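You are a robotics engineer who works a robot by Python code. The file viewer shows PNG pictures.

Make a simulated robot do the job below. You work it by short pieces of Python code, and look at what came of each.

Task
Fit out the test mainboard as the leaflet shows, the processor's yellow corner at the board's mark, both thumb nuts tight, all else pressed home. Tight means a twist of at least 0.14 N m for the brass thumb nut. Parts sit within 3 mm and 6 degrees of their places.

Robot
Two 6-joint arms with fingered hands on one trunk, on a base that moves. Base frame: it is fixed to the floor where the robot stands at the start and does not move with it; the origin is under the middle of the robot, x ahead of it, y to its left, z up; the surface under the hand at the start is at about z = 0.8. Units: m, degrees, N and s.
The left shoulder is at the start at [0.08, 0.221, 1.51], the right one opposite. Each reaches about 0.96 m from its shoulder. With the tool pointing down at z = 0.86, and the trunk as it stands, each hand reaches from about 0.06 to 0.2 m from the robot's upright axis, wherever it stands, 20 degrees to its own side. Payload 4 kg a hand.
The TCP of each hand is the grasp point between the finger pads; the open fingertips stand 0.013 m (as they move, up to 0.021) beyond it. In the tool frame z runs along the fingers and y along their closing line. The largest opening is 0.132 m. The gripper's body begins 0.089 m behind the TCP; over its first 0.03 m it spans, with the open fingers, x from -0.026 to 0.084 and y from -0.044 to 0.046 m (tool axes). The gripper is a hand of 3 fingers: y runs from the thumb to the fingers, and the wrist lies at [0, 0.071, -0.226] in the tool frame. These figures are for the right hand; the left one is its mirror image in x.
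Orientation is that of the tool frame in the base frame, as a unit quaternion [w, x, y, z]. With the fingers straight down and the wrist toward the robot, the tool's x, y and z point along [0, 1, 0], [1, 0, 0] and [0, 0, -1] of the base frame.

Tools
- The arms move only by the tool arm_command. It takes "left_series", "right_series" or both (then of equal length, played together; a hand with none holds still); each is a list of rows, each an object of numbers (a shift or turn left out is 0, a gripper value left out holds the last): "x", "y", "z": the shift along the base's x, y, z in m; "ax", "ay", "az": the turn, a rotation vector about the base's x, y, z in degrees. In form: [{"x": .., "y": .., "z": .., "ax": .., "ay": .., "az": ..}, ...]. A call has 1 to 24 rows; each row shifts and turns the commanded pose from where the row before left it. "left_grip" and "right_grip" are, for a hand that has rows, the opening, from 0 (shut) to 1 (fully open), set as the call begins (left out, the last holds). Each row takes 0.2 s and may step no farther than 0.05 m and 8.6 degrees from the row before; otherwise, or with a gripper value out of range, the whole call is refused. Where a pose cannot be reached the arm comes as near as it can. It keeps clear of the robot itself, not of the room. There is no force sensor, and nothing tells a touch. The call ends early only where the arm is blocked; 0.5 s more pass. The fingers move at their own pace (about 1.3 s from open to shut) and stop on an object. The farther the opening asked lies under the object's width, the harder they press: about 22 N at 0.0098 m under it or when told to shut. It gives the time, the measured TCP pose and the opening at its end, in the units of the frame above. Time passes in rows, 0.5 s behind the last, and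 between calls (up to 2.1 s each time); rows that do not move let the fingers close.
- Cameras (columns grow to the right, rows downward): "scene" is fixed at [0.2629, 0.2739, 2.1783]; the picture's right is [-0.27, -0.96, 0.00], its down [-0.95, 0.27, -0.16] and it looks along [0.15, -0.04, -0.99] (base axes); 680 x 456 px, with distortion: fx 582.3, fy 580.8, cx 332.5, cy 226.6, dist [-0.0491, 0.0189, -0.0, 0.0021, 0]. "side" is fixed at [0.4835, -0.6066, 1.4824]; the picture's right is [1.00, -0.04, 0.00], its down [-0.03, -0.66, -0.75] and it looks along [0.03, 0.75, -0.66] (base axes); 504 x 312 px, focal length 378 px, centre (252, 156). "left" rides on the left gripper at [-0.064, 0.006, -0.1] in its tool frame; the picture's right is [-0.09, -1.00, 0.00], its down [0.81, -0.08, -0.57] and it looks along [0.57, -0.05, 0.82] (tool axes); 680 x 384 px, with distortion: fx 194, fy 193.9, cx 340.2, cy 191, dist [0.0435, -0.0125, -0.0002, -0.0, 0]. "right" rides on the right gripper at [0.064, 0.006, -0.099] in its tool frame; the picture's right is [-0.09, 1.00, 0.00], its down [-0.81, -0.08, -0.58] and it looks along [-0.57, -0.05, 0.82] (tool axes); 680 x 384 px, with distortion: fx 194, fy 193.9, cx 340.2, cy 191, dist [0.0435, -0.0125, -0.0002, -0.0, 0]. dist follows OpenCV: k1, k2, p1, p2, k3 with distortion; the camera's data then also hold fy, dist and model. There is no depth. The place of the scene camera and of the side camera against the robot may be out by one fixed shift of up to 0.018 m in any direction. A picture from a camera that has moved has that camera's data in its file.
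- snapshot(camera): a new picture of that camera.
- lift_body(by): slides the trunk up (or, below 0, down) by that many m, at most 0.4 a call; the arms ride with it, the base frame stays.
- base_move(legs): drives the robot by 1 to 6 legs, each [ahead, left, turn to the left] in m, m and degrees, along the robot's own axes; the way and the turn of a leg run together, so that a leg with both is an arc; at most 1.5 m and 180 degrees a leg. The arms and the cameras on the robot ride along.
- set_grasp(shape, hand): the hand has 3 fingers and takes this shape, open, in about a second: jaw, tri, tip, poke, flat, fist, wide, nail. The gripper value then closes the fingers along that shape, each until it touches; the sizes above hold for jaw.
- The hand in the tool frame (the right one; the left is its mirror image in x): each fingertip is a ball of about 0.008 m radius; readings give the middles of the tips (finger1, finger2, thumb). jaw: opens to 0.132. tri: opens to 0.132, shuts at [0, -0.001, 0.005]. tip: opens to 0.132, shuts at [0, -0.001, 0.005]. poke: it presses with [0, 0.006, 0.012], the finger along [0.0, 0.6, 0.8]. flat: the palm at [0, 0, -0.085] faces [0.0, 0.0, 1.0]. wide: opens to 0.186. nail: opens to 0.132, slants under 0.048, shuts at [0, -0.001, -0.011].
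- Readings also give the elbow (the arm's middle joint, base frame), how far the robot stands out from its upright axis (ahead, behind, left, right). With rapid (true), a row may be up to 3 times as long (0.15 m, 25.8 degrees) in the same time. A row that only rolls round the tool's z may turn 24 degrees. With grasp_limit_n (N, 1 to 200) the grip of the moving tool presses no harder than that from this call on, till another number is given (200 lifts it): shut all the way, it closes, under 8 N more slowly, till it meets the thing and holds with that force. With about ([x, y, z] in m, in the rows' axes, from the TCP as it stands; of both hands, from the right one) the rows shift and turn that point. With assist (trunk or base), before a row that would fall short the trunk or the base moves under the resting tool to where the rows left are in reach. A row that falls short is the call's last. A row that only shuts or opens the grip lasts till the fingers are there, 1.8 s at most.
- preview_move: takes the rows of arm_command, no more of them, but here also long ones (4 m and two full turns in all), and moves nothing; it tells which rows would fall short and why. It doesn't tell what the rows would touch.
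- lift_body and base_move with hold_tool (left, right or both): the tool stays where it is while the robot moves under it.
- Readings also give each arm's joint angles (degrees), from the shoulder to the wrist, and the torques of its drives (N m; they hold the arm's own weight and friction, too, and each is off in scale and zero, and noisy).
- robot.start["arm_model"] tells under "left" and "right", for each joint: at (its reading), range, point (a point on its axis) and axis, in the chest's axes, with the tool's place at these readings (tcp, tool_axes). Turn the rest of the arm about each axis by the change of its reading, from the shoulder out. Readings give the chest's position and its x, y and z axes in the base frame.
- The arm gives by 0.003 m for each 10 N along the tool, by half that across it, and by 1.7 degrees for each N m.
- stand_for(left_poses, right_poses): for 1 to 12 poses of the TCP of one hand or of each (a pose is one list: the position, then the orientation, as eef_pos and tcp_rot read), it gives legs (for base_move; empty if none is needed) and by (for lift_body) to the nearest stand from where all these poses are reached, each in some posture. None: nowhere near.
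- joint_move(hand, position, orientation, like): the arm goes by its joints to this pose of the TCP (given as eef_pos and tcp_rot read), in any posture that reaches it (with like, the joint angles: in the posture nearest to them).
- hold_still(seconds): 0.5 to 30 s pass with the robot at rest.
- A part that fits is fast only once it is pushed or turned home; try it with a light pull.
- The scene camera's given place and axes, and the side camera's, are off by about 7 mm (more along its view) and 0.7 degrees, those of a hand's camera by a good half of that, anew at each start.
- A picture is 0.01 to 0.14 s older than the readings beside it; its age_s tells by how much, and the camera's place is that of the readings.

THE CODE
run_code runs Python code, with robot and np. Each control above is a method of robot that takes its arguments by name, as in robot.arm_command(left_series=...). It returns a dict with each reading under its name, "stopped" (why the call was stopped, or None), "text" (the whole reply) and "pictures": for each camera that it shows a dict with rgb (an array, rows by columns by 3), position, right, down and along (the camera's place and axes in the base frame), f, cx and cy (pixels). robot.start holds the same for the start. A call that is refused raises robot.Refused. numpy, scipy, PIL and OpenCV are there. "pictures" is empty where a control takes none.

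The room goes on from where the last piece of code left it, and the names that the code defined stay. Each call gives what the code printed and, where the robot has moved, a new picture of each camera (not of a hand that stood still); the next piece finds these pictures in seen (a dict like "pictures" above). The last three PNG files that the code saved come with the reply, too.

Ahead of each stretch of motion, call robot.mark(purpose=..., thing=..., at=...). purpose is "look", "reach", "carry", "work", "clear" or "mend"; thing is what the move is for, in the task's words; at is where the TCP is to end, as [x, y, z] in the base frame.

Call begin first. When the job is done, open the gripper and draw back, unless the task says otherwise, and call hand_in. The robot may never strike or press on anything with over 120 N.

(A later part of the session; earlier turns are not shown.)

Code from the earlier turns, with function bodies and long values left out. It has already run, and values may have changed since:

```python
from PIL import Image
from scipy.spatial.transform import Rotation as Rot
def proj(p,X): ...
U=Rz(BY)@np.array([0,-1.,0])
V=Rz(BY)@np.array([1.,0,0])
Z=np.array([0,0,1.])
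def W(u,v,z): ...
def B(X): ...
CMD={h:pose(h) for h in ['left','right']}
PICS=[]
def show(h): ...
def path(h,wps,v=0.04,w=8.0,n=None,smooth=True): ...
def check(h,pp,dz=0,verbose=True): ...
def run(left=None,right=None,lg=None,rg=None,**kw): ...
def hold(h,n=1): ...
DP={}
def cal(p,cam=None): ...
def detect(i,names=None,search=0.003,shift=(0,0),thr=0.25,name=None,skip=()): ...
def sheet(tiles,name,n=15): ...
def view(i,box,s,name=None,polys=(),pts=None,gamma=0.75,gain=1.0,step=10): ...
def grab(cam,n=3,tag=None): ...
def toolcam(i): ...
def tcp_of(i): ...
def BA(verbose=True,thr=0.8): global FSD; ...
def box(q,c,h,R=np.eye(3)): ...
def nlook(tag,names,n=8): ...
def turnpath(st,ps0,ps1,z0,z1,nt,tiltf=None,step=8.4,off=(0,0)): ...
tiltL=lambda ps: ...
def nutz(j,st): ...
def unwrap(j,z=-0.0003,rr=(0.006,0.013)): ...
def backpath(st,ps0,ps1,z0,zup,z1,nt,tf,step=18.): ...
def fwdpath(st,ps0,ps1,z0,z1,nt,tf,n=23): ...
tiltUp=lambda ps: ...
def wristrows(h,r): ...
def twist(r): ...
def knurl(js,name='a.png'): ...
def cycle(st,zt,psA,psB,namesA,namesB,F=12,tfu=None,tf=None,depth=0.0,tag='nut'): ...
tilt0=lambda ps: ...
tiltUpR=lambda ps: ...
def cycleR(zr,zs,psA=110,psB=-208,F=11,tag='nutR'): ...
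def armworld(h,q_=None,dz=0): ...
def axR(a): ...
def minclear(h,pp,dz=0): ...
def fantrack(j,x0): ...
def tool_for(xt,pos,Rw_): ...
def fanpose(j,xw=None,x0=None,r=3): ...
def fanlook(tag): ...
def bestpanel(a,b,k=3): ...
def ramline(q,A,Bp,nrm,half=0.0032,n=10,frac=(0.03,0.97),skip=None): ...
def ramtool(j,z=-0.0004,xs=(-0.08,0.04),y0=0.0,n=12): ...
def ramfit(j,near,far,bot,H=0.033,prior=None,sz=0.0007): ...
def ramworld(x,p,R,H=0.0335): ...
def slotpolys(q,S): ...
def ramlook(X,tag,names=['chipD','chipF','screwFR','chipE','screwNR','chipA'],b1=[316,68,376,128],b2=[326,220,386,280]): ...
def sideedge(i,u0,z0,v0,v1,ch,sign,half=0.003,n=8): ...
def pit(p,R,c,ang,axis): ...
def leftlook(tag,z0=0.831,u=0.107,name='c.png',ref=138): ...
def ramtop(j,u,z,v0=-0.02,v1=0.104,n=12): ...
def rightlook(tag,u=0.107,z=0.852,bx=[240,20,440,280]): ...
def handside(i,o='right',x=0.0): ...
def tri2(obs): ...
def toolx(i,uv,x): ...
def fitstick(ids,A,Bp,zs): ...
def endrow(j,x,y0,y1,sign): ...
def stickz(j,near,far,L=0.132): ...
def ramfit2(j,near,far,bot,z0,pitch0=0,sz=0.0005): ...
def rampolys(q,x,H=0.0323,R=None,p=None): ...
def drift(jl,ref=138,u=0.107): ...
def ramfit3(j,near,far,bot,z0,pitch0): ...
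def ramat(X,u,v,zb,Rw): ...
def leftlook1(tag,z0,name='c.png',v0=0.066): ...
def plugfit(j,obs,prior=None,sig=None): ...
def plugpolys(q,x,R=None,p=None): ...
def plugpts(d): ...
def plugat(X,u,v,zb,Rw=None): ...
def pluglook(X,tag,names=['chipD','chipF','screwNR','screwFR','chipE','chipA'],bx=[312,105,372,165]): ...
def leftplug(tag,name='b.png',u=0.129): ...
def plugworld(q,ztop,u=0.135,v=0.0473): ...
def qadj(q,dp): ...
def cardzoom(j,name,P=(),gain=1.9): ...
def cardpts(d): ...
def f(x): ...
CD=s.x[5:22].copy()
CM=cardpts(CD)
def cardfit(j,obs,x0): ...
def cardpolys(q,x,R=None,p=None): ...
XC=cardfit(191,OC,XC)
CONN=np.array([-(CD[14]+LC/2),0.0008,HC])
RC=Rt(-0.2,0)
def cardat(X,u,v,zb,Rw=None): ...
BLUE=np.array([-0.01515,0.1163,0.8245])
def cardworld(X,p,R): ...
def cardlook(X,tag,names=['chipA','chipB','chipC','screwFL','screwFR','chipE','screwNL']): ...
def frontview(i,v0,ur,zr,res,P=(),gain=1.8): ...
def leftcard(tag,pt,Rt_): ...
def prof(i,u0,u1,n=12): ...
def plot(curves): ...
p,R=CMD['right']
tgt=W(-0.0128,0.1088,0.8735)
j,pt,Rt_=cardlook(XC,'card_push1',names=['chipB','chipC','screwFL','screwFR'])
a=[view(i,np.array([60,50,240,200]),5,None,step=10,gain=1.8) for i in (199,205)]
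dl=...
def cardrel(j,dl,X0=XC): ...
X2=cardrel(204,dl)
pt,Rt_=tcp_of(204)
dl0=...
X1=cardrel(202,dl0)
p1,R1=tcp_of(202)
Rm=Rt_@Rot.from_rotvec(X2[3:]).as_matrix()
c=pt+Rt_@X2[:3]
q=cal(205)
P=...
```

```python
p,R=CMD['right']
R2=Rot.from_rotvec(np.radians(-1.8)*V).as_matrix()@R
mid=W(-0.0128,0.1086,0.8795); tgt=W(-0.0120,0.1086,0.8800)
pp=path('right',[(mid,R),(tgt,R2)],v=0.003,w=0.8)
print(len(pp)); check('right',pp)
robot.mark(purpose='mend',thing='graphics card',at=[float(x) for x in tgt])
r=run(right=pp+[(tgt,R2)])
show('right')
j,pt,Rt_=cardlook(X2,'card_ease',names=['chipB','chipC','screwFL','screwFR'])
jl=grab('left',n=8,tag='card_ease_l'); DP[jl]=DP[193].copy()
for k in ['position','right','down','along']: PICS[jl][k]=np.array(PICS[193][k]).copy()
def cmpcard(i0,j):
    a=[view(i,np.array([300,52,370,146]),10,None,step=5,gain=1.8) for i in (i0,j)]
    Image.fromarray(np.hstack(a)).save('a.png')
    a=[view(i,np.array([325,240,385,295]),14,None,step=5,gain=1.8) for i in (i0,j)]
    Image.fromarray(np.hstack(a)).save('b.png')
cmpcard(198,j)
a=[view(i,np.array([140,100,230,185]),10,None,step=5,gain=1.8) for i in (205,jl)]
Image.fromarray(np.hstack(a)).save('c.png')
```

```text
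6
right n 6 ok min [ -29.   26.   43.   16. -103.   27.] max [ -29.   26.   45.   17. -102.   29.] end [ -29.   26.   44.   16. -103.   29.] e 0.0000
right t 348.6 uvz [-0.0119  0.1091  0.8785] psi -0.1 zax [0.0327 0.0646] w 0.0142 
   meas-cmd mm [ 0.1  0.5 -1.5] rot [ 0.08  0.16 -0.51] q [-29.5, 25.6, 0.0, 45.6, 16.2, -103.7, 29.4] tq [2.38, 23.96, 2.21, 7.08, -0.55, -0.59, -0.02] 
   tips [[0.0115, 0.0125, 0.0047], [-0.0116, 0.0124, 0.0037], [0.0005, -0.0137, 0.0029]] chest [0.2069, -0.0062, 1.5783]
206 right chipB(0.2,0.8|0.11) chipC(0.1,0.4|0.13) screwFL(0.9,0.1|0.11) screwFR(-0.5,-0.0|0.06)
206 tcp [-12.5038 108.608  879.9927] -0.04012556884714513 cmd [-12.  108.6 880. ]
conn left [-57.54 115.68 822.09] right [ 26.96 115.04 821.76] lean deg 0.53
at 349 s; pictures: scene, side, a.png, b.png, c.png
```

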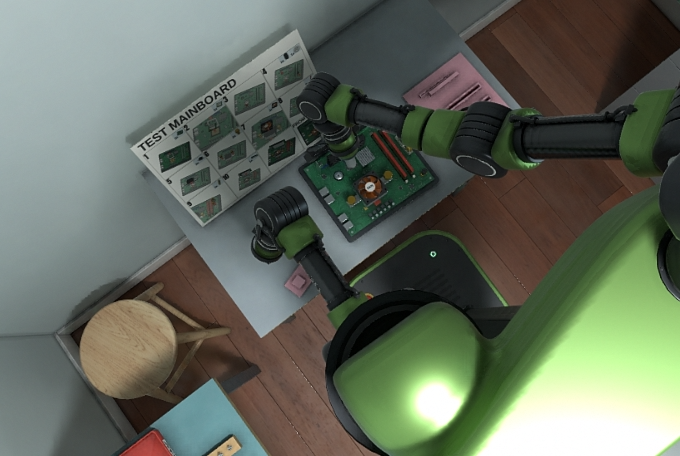

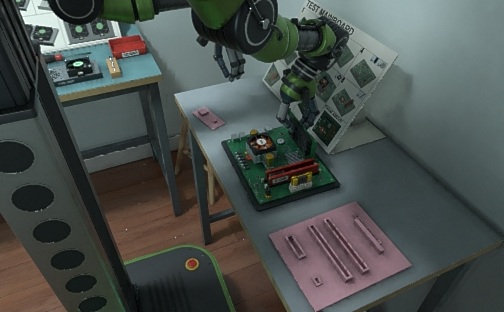

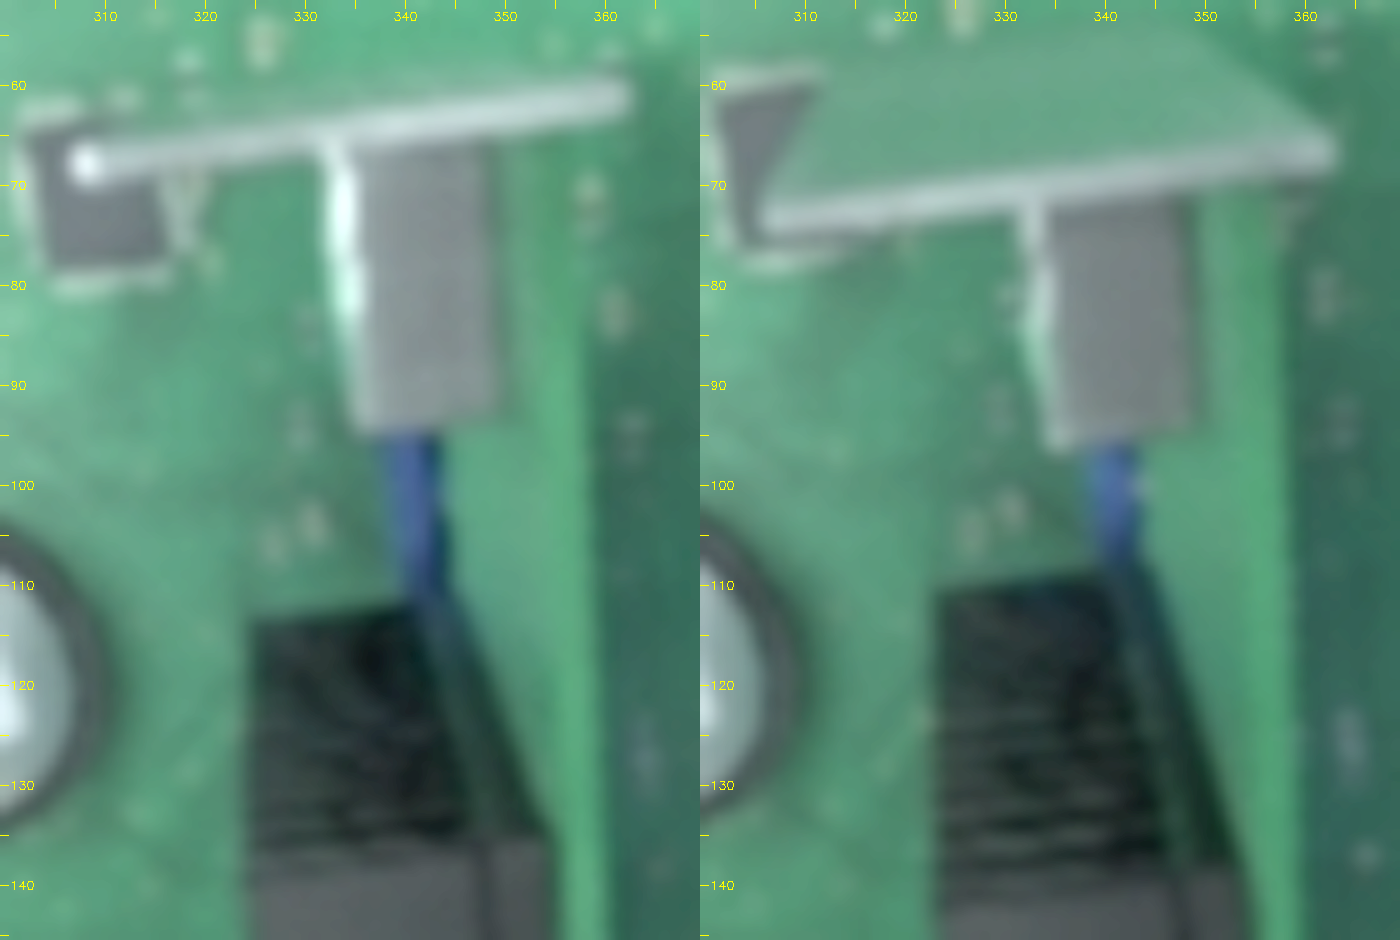

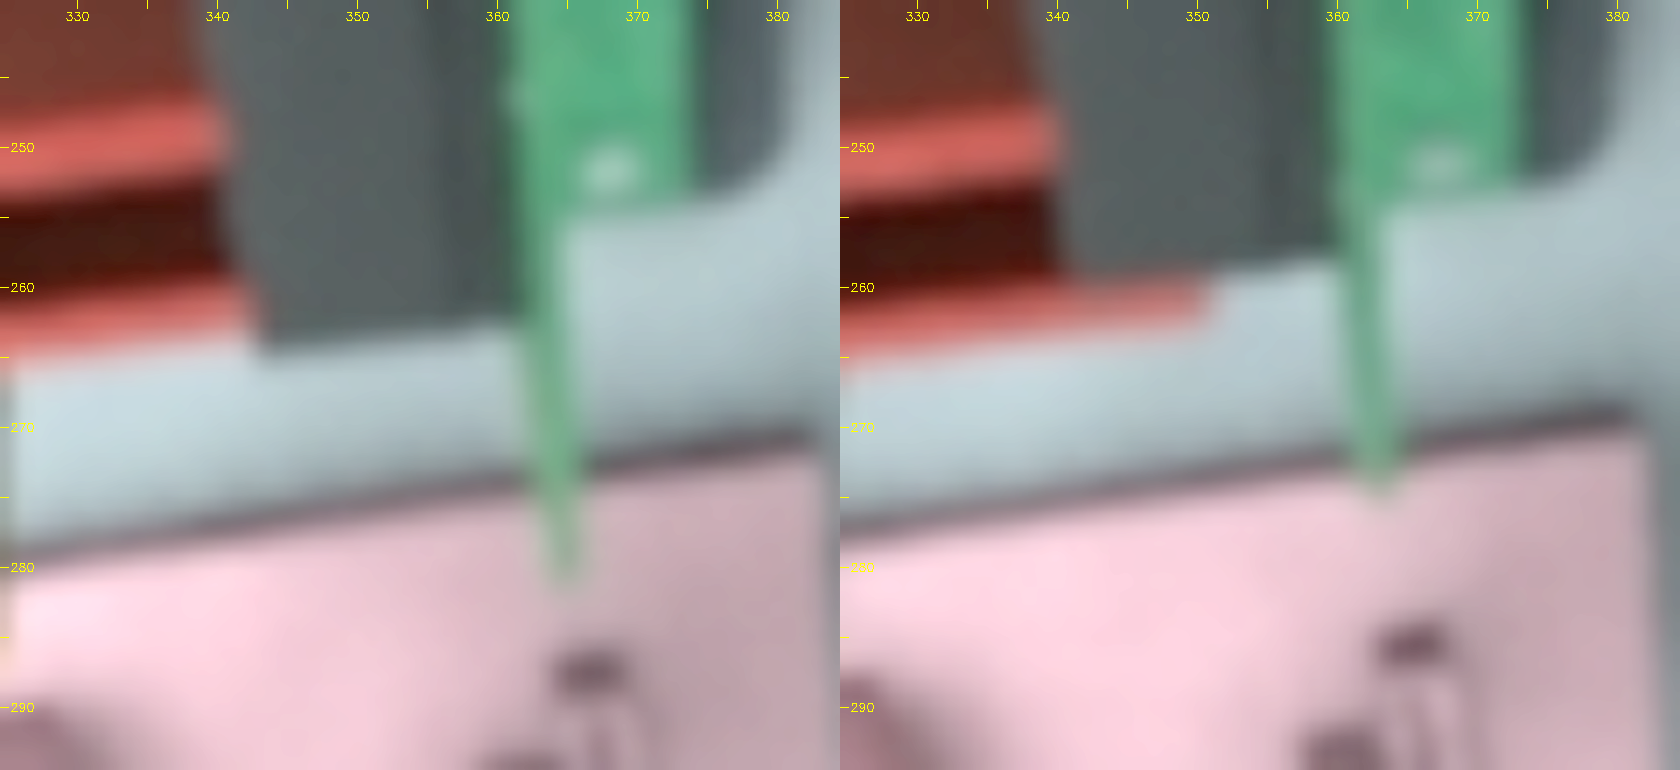

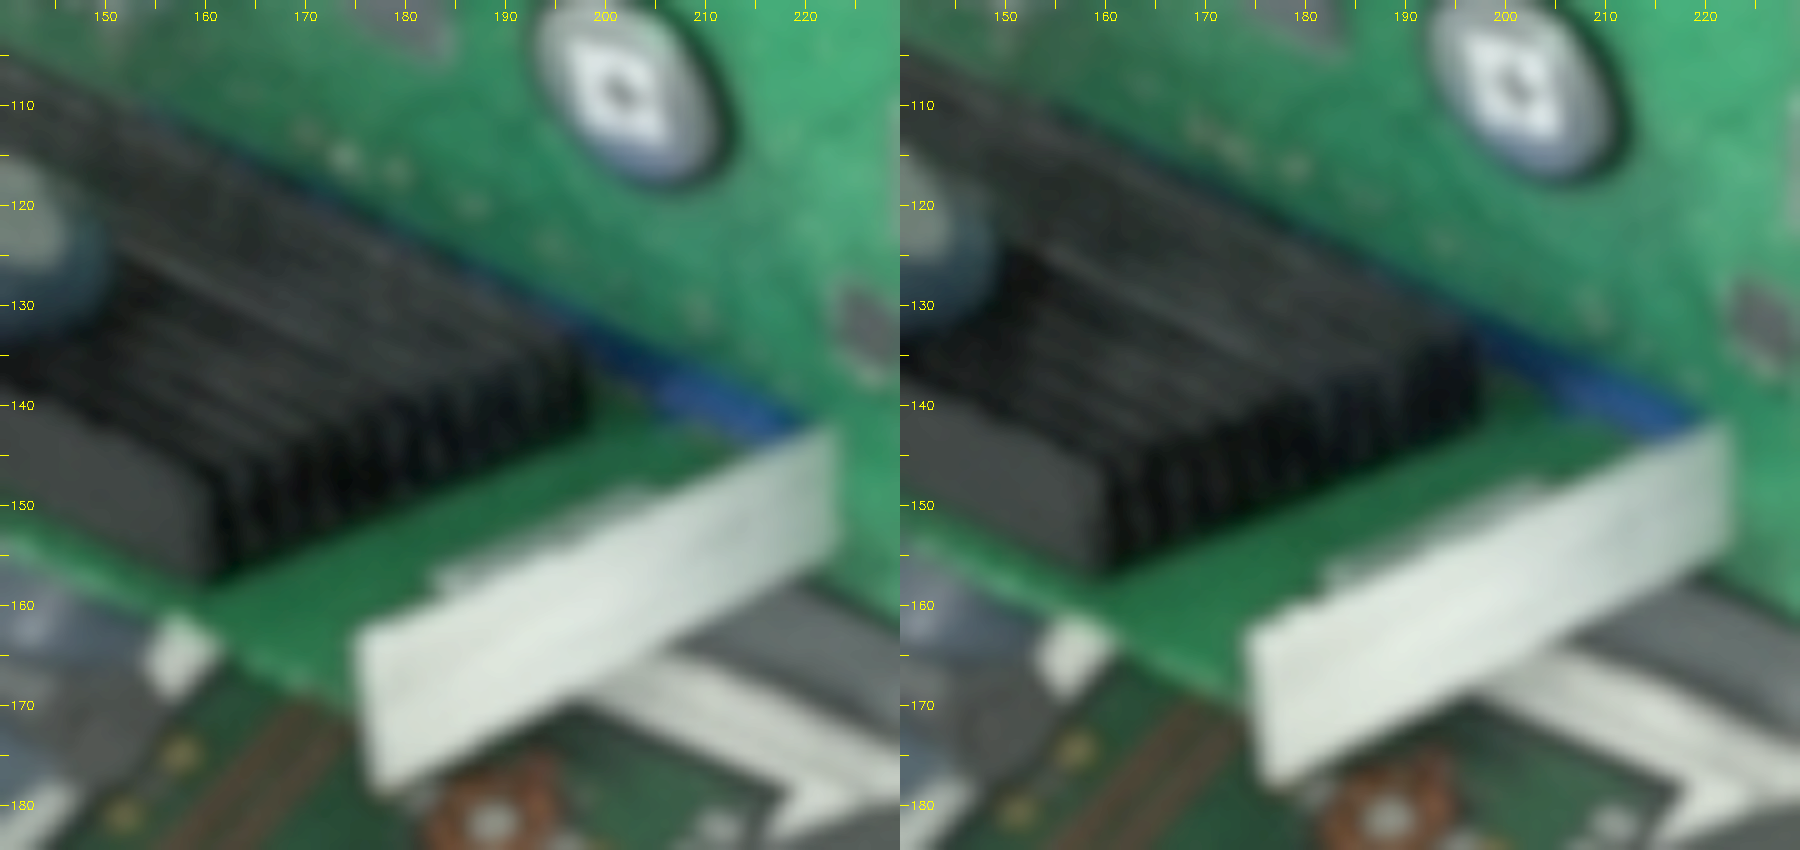

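```python
dl={'btn':(-1.0,5.5),'btf':(0.7,5.6),'ptrn':(-0.7,1.6),'fbnl':(-1.7,-3.2),'fbbl':(-1.0,-3.2),'ftnl':(-1.0,2.8),'ftbl':(-0.8,2.5),'ftnr':(-1.9,-4.7),'ftbr':(-1.5,-4.5),'ptr':(-1.8,-6.5)}
X3=cardrel(206,dl); pt,Rt_=tcp_of(206); cardworld(X3,pt,Rt_)
for i in range(176,192): print(i, PICS[i].get('cam'), PICS[i].get('tag'))
```

```text
card in tool mm [31.47  7.08 -7.35] deg [4.1  3.87 0.31] res [-0.1  0.1 -0.1 -0.1 -0.1 -0.2  0.1  0.  -0.1  0.   0.1 -0.1  0.3  0.2  0.6 -0.1 -0.4 -0.2 -0.3  0.3]
conn left [-59.51 115.65 823.02] right [ 24.93 115.13 819.91] lean deg 0.46
176 side rams done
177 right plug gripped
178 right plug gripped
179 right plug lifted
180 right plug hover
181 left plug hover
182 right plug in
183 left plug in
184 right plug released
185 left plug released
186 right plug pressed
187 left plug pressed
188 right at card
189 left plug done
190 right card gripped
191 right card lifted
at 349 s; pictures: none, as the robot has not moved
```

```python
p,R=CMD['right']
R0=Rot.from_rotvec(np.radians(1.8)*V).as_matrix()@R
tgt=W(-0.0355,0.1088,0.8485)
pp=path('right',[(tgt,R0)],v=0.009)
check('right',pp)
robot.mark(purpose='mend',thing='graphics card',at=[float(x) for x in tgt])
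r=run(right=hold('right',1),rg=0.19)
r=run(right=pp)
show('right')
j=grab('right',n=6,tag='card_regrip')
jl=grab('left',n=8,tag='card_regrip_l'); DP[jl]=DP[193].copy()
for k in ['position','right','down','along']: PICS[jl][k]=np.array(PICS[193][k]).copy()
view(j,np.array([200,20,480,384]),3,'a.png',step=20,gain=1.6)
a=[view(i,np.array([100,80,240,190]),7,None,step=10,gain=1.8) for i in (207,jl)]
Image.fromarray(np.hstack(a)).save('b.png')
T=detect(j,['chipB','chipC','screwFL','screwFR','chipA','chipE'],search=0.002,thr=0.3); sheet(T,'c.png')
```

```text
right n 6 ok min [ -31.   26.   23.   16. -103.   26.] max [-30.  35.  44.  18. -90.  29.] end [-31.  35.  23.  18. -90.  26.] e 0.0000
right t 351.5 uvz [-0.034   0.1085  0.8473] psi -0.1 zax [0.0067 0.0634] w 0.0242 
   meas-cmd mm [ 1.5 -0.3 -1.2] rot [-0.24  0.14 -0.4 ] q [-31.2, 35.0, 0.0, 22.9, 17.7, -90.0, 26.3] tq [1.52, 26.38, 1.76, 5.86, 0.31, -0.46, -0.37] 
   tips [[0.0119, 0.0186, 0.0049], [-0.0116, 0.019, 0.0034], [0.0004, -0.0204, 0.0037]] chest [0.2071, -0.0062, 1.5784]
208 right chipB(0.7,-0.1|0.13) chipC!(-1.6,-0.6|0.32) screwFL(0.6,-0.8|0.01) screwFR(-1.2,-0.8|0.07) chipA!(-1.5,-2.6|0.49) chipE!(2.6,-1.5|0.29)
at 352 s; pictures: scene, right, side, a.png, b.png, c.png
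```

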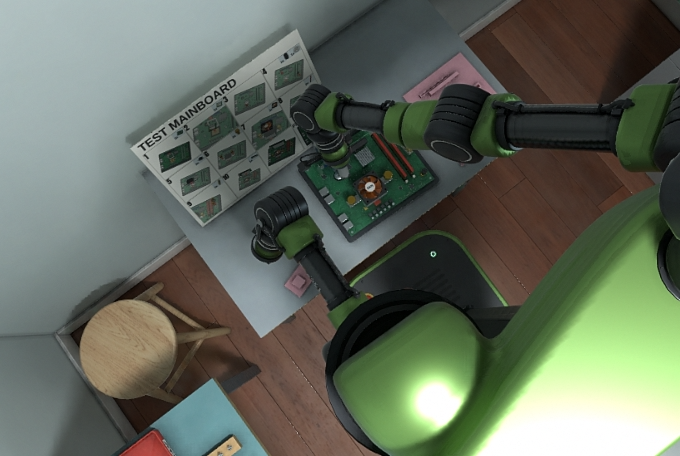

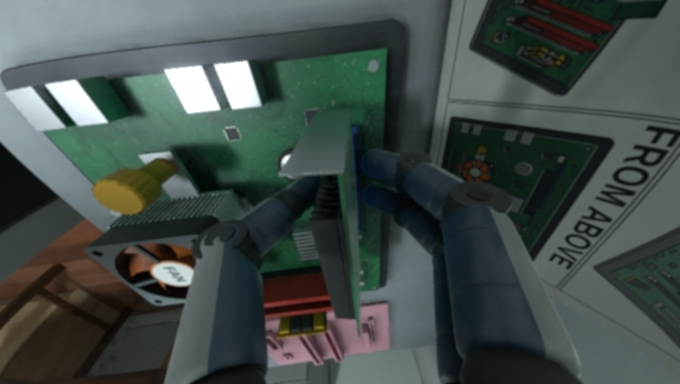

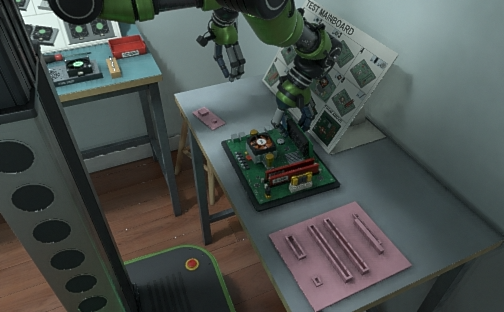

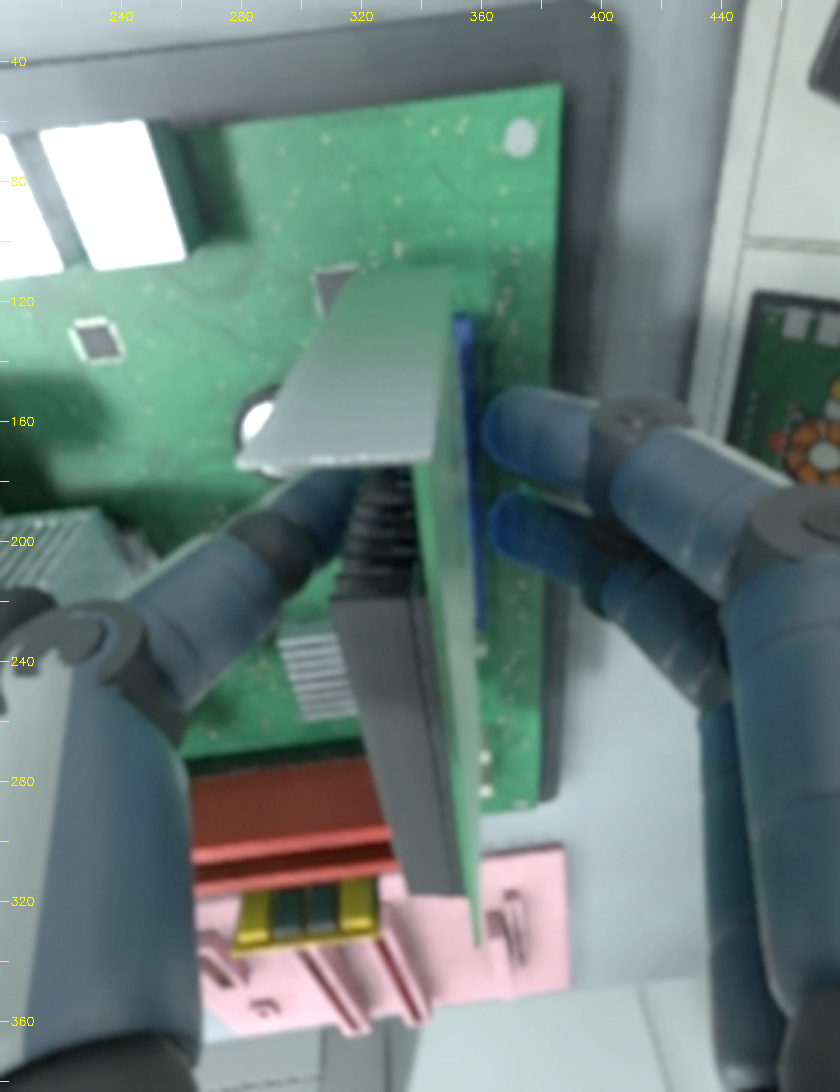

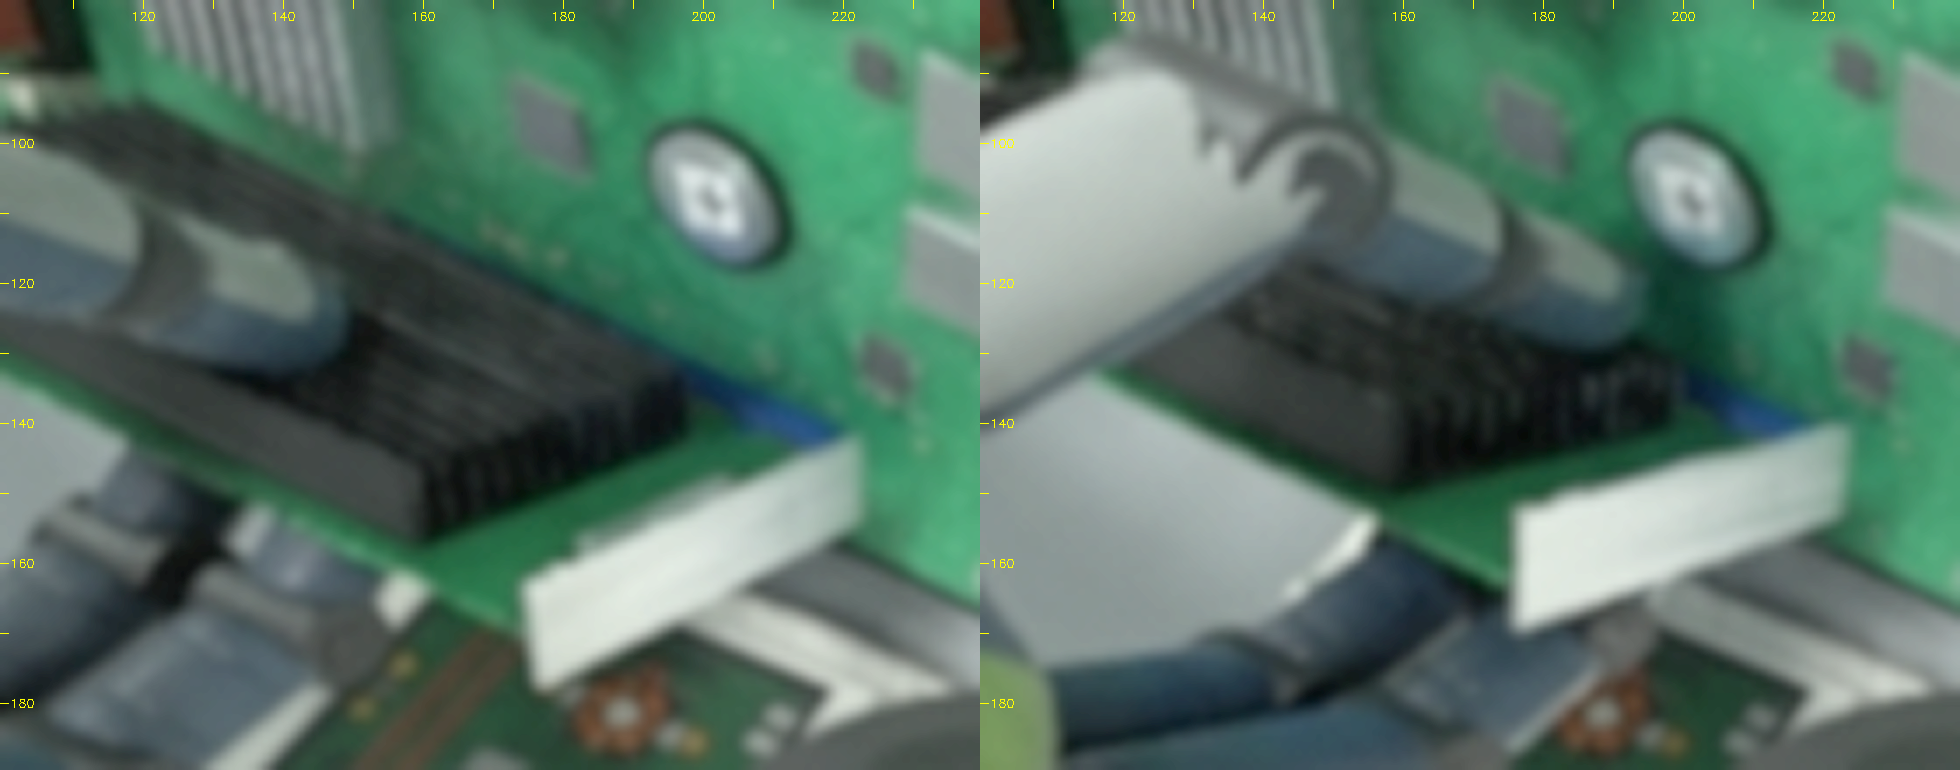

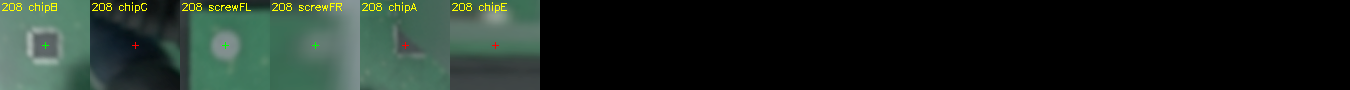

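```python
BA(False); pt,Rt_=tcp_of(208); print(B(pt)*1e3)
q=cal(208)
P=[(box(q,W(*BLUE),[0.04285,0.001,0],RC),(0,255,0)),(box(q,W(*BLUE),[0.0455,0.0037,0],RC),(0,255,0))]
a=view(208,np.array([330,100,375,180]),13,None,step=5,gain=1.8,polys=P); b=view(208,np.array([330,100,375,180]),13,None,step=5,gain=1.8); c=view(208,np.array([335,190,380,270]),13,None,step=5,gain=1.8)
Image.fromarray(np.hstack([a,b,c])).save('a.png')
a=view(208,np.array([270,100,365,230]),8,None,step=5,gain=1.8); b=view(208,np.array([310,210,375,340]),8,None,step=5,gain=1.8)
Image.fromarray(np.hstack([a,b])).save('b.png')
```

```text
[-34.6981 108.2078 848.4311]
at 352 s; pictures: a.png, b.png
```

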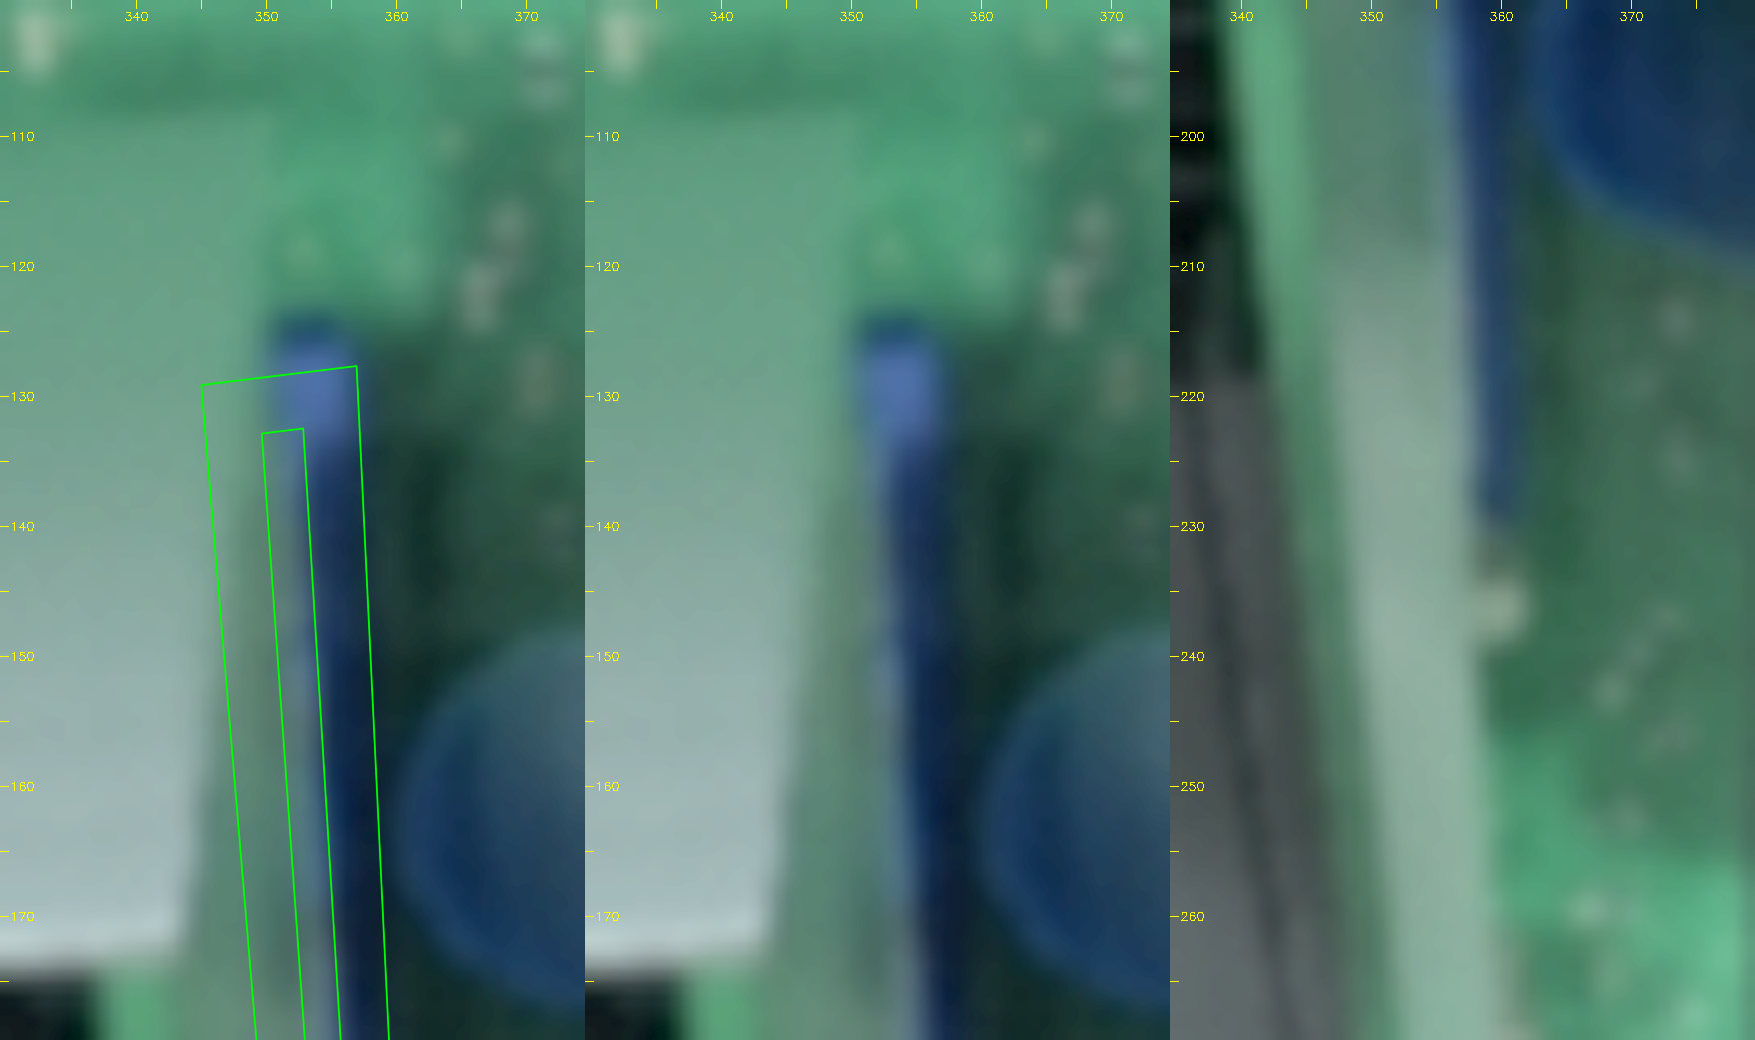

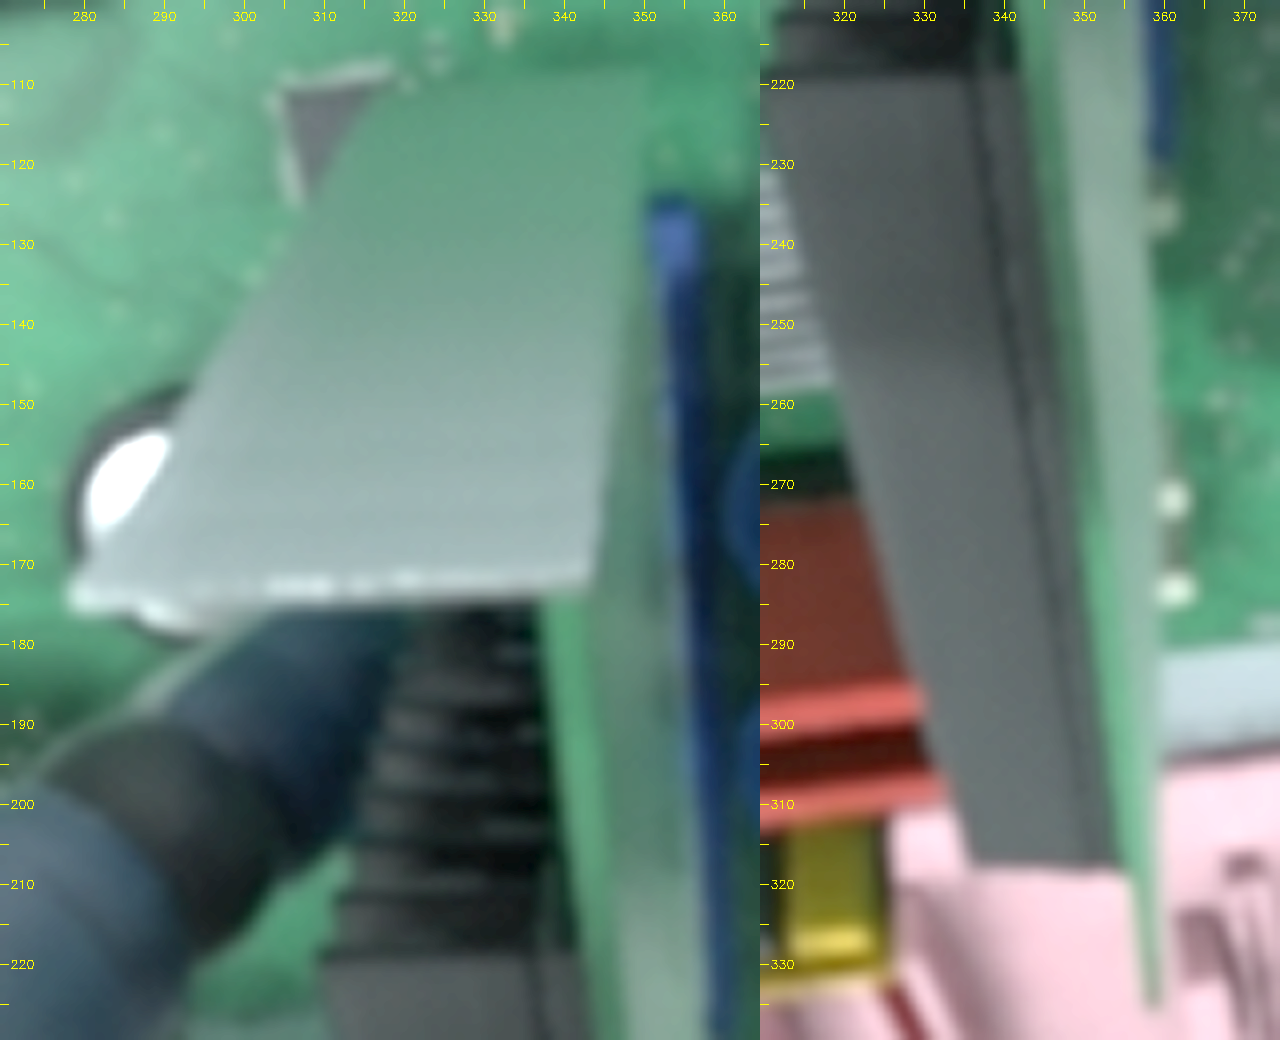

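```python
CM['bbf']=np.array([0.0286,0.0028,0.0533])
O4={'btn':(278,174.3),'btf':(343,172),'bbn':(316.5,110.5),'bbf':(350,108),'ftnl':(310.3,219.5),'ftbl':(342.3,218.7),'ftnr':(335.5,317.7),'ftbr':(355.3,318.8),'ptr':(358.8,335.3)}
X4=cardfit(208,O4,np.r_[0.009,0.002,-0.037,np.radians([-4,2,0])]); cardworld(X4,pt,Rt_)
q=cal(209)
P=cardpolys(q,X4,Rt_,pt)+[(box(q,W(*BLUE),[0.04285,0.001,0],RC),(0,255,0)),(box(q,W(*BLUE),[0.0455,0.0037,0],RC),(0,255,0))]
view(209,np.array([110,90,240,190]),11,'b.png',step=5,gain=1.8,polys=P)
P=cardpolys(toolcam(208),X4); q=cal(208); P+=[(box(q,W(*BLUE),[0.04285,0.001,0],RC),(0,255,0)),(box(q,W(*BLUE),[0.0455,0.0037,0],RC),(0,255,0))]
a=view(208,np.array([270,100,365,230]),8,None,step=5,gain=1.8,polys=P); b=view(208,np.array([310,210,375,340]),8,None,step=5,gain=1.8,polys=P)
Image.fromarray(np.hstack([a,b])).save('a.png')
```

```text
card in tool mm [  9.52  -0.23 -37.81] deg [-4.52  2.05  0.22] res [-0.1  0.4 -0.1 -0.1 -0.4  0.5  0.5  0.1 -1.5 -0.5  1.6 -0.2 -0.2 -0.3  0.7 -0.5 -0.6  0.6]
conn left [-59.3  115.58 822.97] right [ 25.17 115.37 820.46] lean deg -8.19
at 352 s; pictures: b.png, a.png
```

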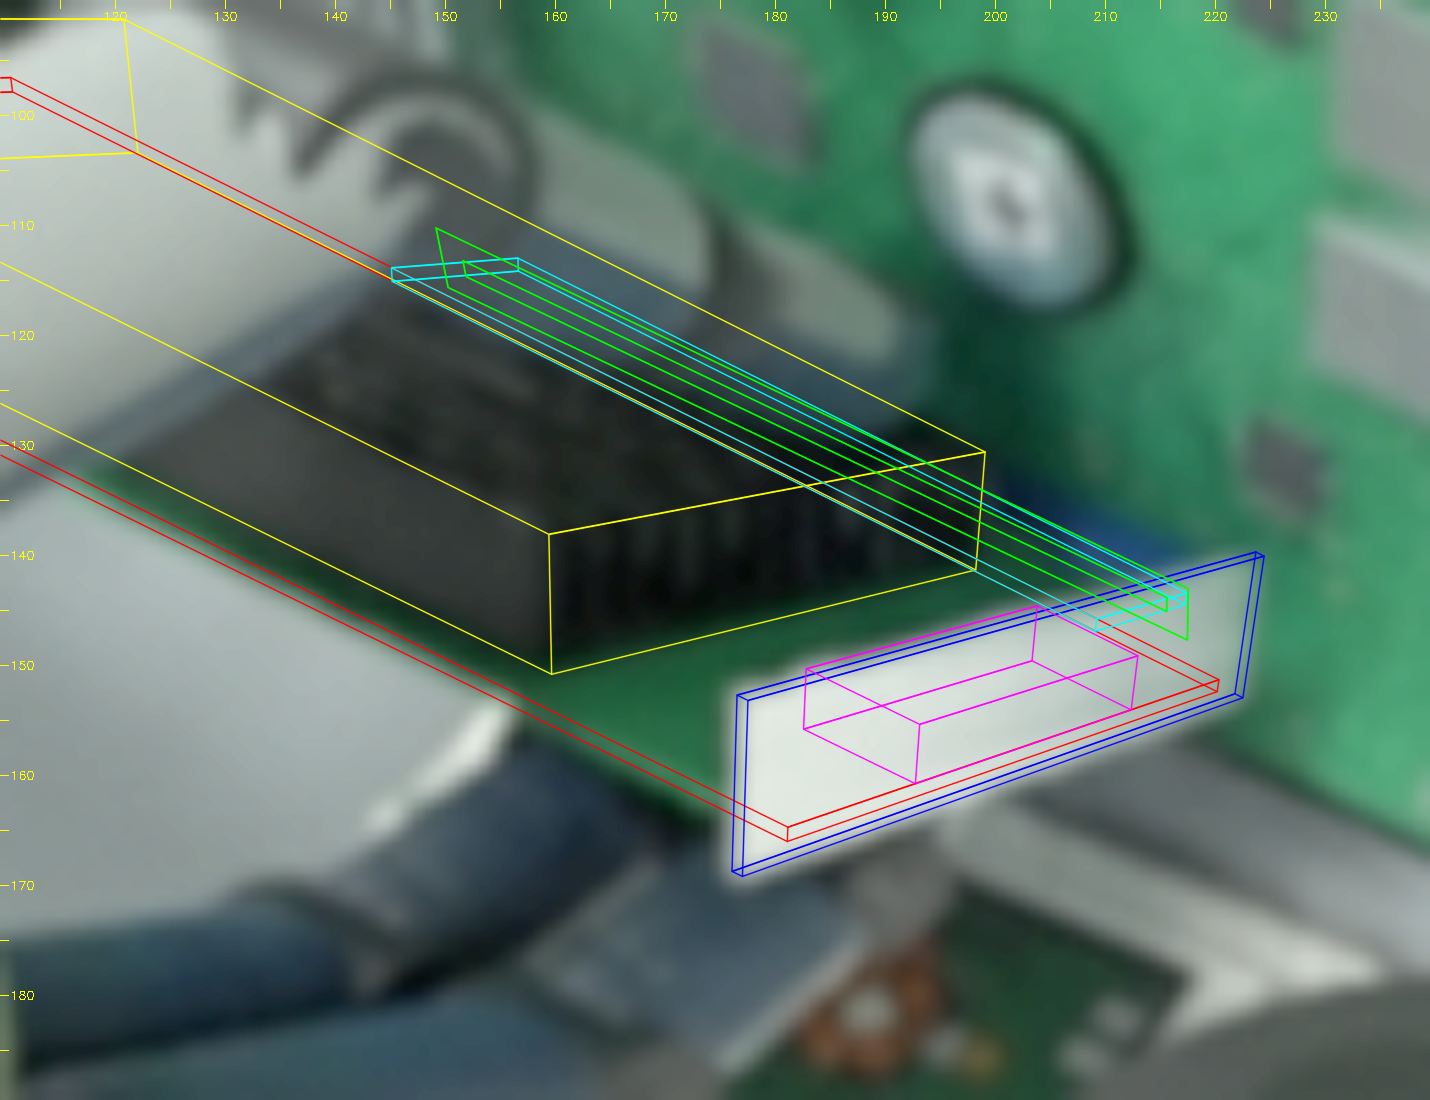

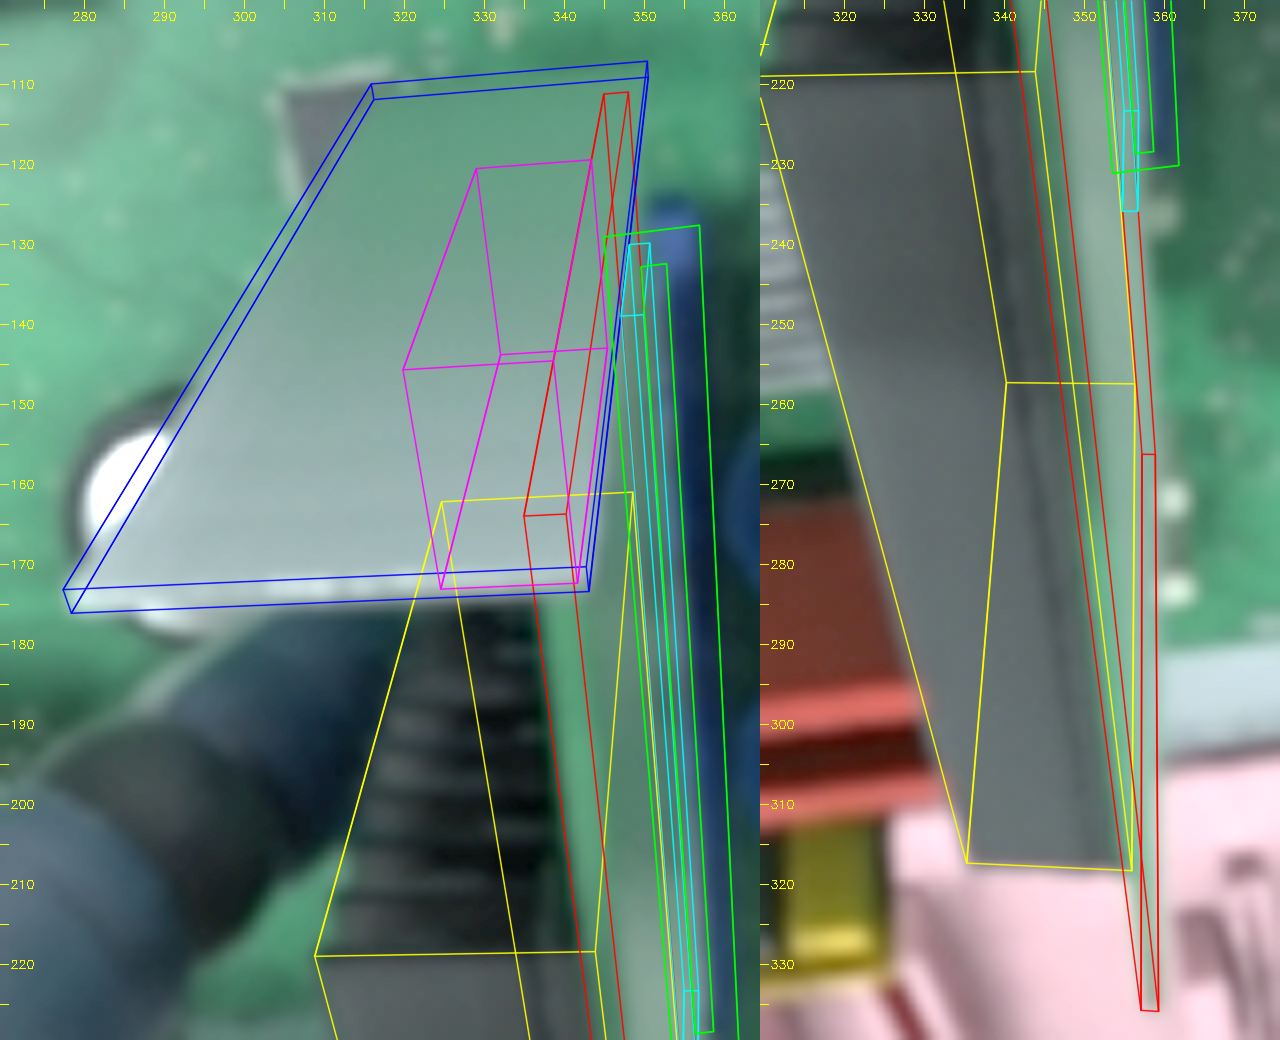

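```python
p,R=CMD['right']
tgt=p+U*0.0040-Z*0.0030
robot.mark(purpose='work',thing='graphics card',at=[float(x) for x in tgt])
r=run(right=hold('right',1),rg=0.0,grasp_limit_n=22)
show('right')
j0=grab('right',n=6,tag='card_regripped')
r=run(right=path('right',[(tgt,R)],v=0.0015)+[(tgt,R)])
show('right')
j=grab('right',n=6,tag='card_diag')
jl=grab('left',n=8,tag='card_diag_l'); DP[jl]=DP[193].copy()
for k in ['position','right','down','along']: PICS[jl][k]=np.array(PICS[193][k]).copy()
for i in (j0,j): T=detect(i,['chipB','screwFL','screwFR'],search=0.002,thr=0.3)
BA(False)
for i in (j0,j): print(i,B(tcp_of(i)[0])*1e3)
def cmp2(ii):
    Image.fromarray(np.hstack([view(i,np.array([285,100,385,230]),9,None,step=5,gain=1.8) for i in ii])).save('a.png')
    Image.fromarray(np.hstack([view(i,np.array([320,290,390,345]),12,None,step=5,gain=1.8) for i in ii])).save('b.png')
cmp2((j0,j))
a=[view(i,np.array([140,100,230,185]),10,None,step=5,gain=1.8) for i in (207,jl)]
Image.fromarray(np.hstack(a)).save('c.png')
```

```text
right t 353.0 uvz [-0.0352  0.1093  0.848 ] psi -0.2 zax [0.0072 0.0662] w 0.0155 
   meas-cmd mm [ 0.3  0.5 -0.5] rot [-0.21 -0.02 -0.46] q [-31.2, 35.0, 0.0, 22.8, 17.6, -89.9, 26.2] tq [0.83, 22.55, 2.06, 4.73, 0.73, -1.61, -0.17] 
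   tips [[0.012, 0.0098, 0.0048], [-0.0116, 0.0103, 0.0044], [-0.001, -0.0189, 0.0025]] chest [0.2077, -0.0058, 1.5785]
right t 354.3 uvz [-0.035   0.1097  0.8476] psi -0.2 zax [0.0044 0.0667] w 0.0156 
   meas-cmd mm [-3.5  0.9  2.1] rot [-0.05  0.01 -0.46] q [-30.9, 35.9, 0.0, 21.0, 17.7, -89.0, 25.7] tq [3.39, 19.91, 1.89, 2.96, -1.28, -0.76, 0.19] 
   tips [[0.0129, 0.0095, 0.005], [-0.0127, 0.0092, 0.0047], [-0.0002, -0.019, 0.0033]] chest [0.206, -0.0064, 1.5798]
210 right chipB(-0.7,-0.0|0.07) screwFL(-0.8,0.1|0.02) screwFR(-0.4,0.5|0.04)
211 right chipB(-0.7,-0.5|0.18) screwFL(-0.7,-0.4|0.02) screwFR(-0.4,-0.4|0.07)
210 [-34.9259 109.3901 848.1638]
211 [-34.6795 109.7509 847.6398]
at 354 s; pictures: scene, right, side, a.png, b.png, c.png
```

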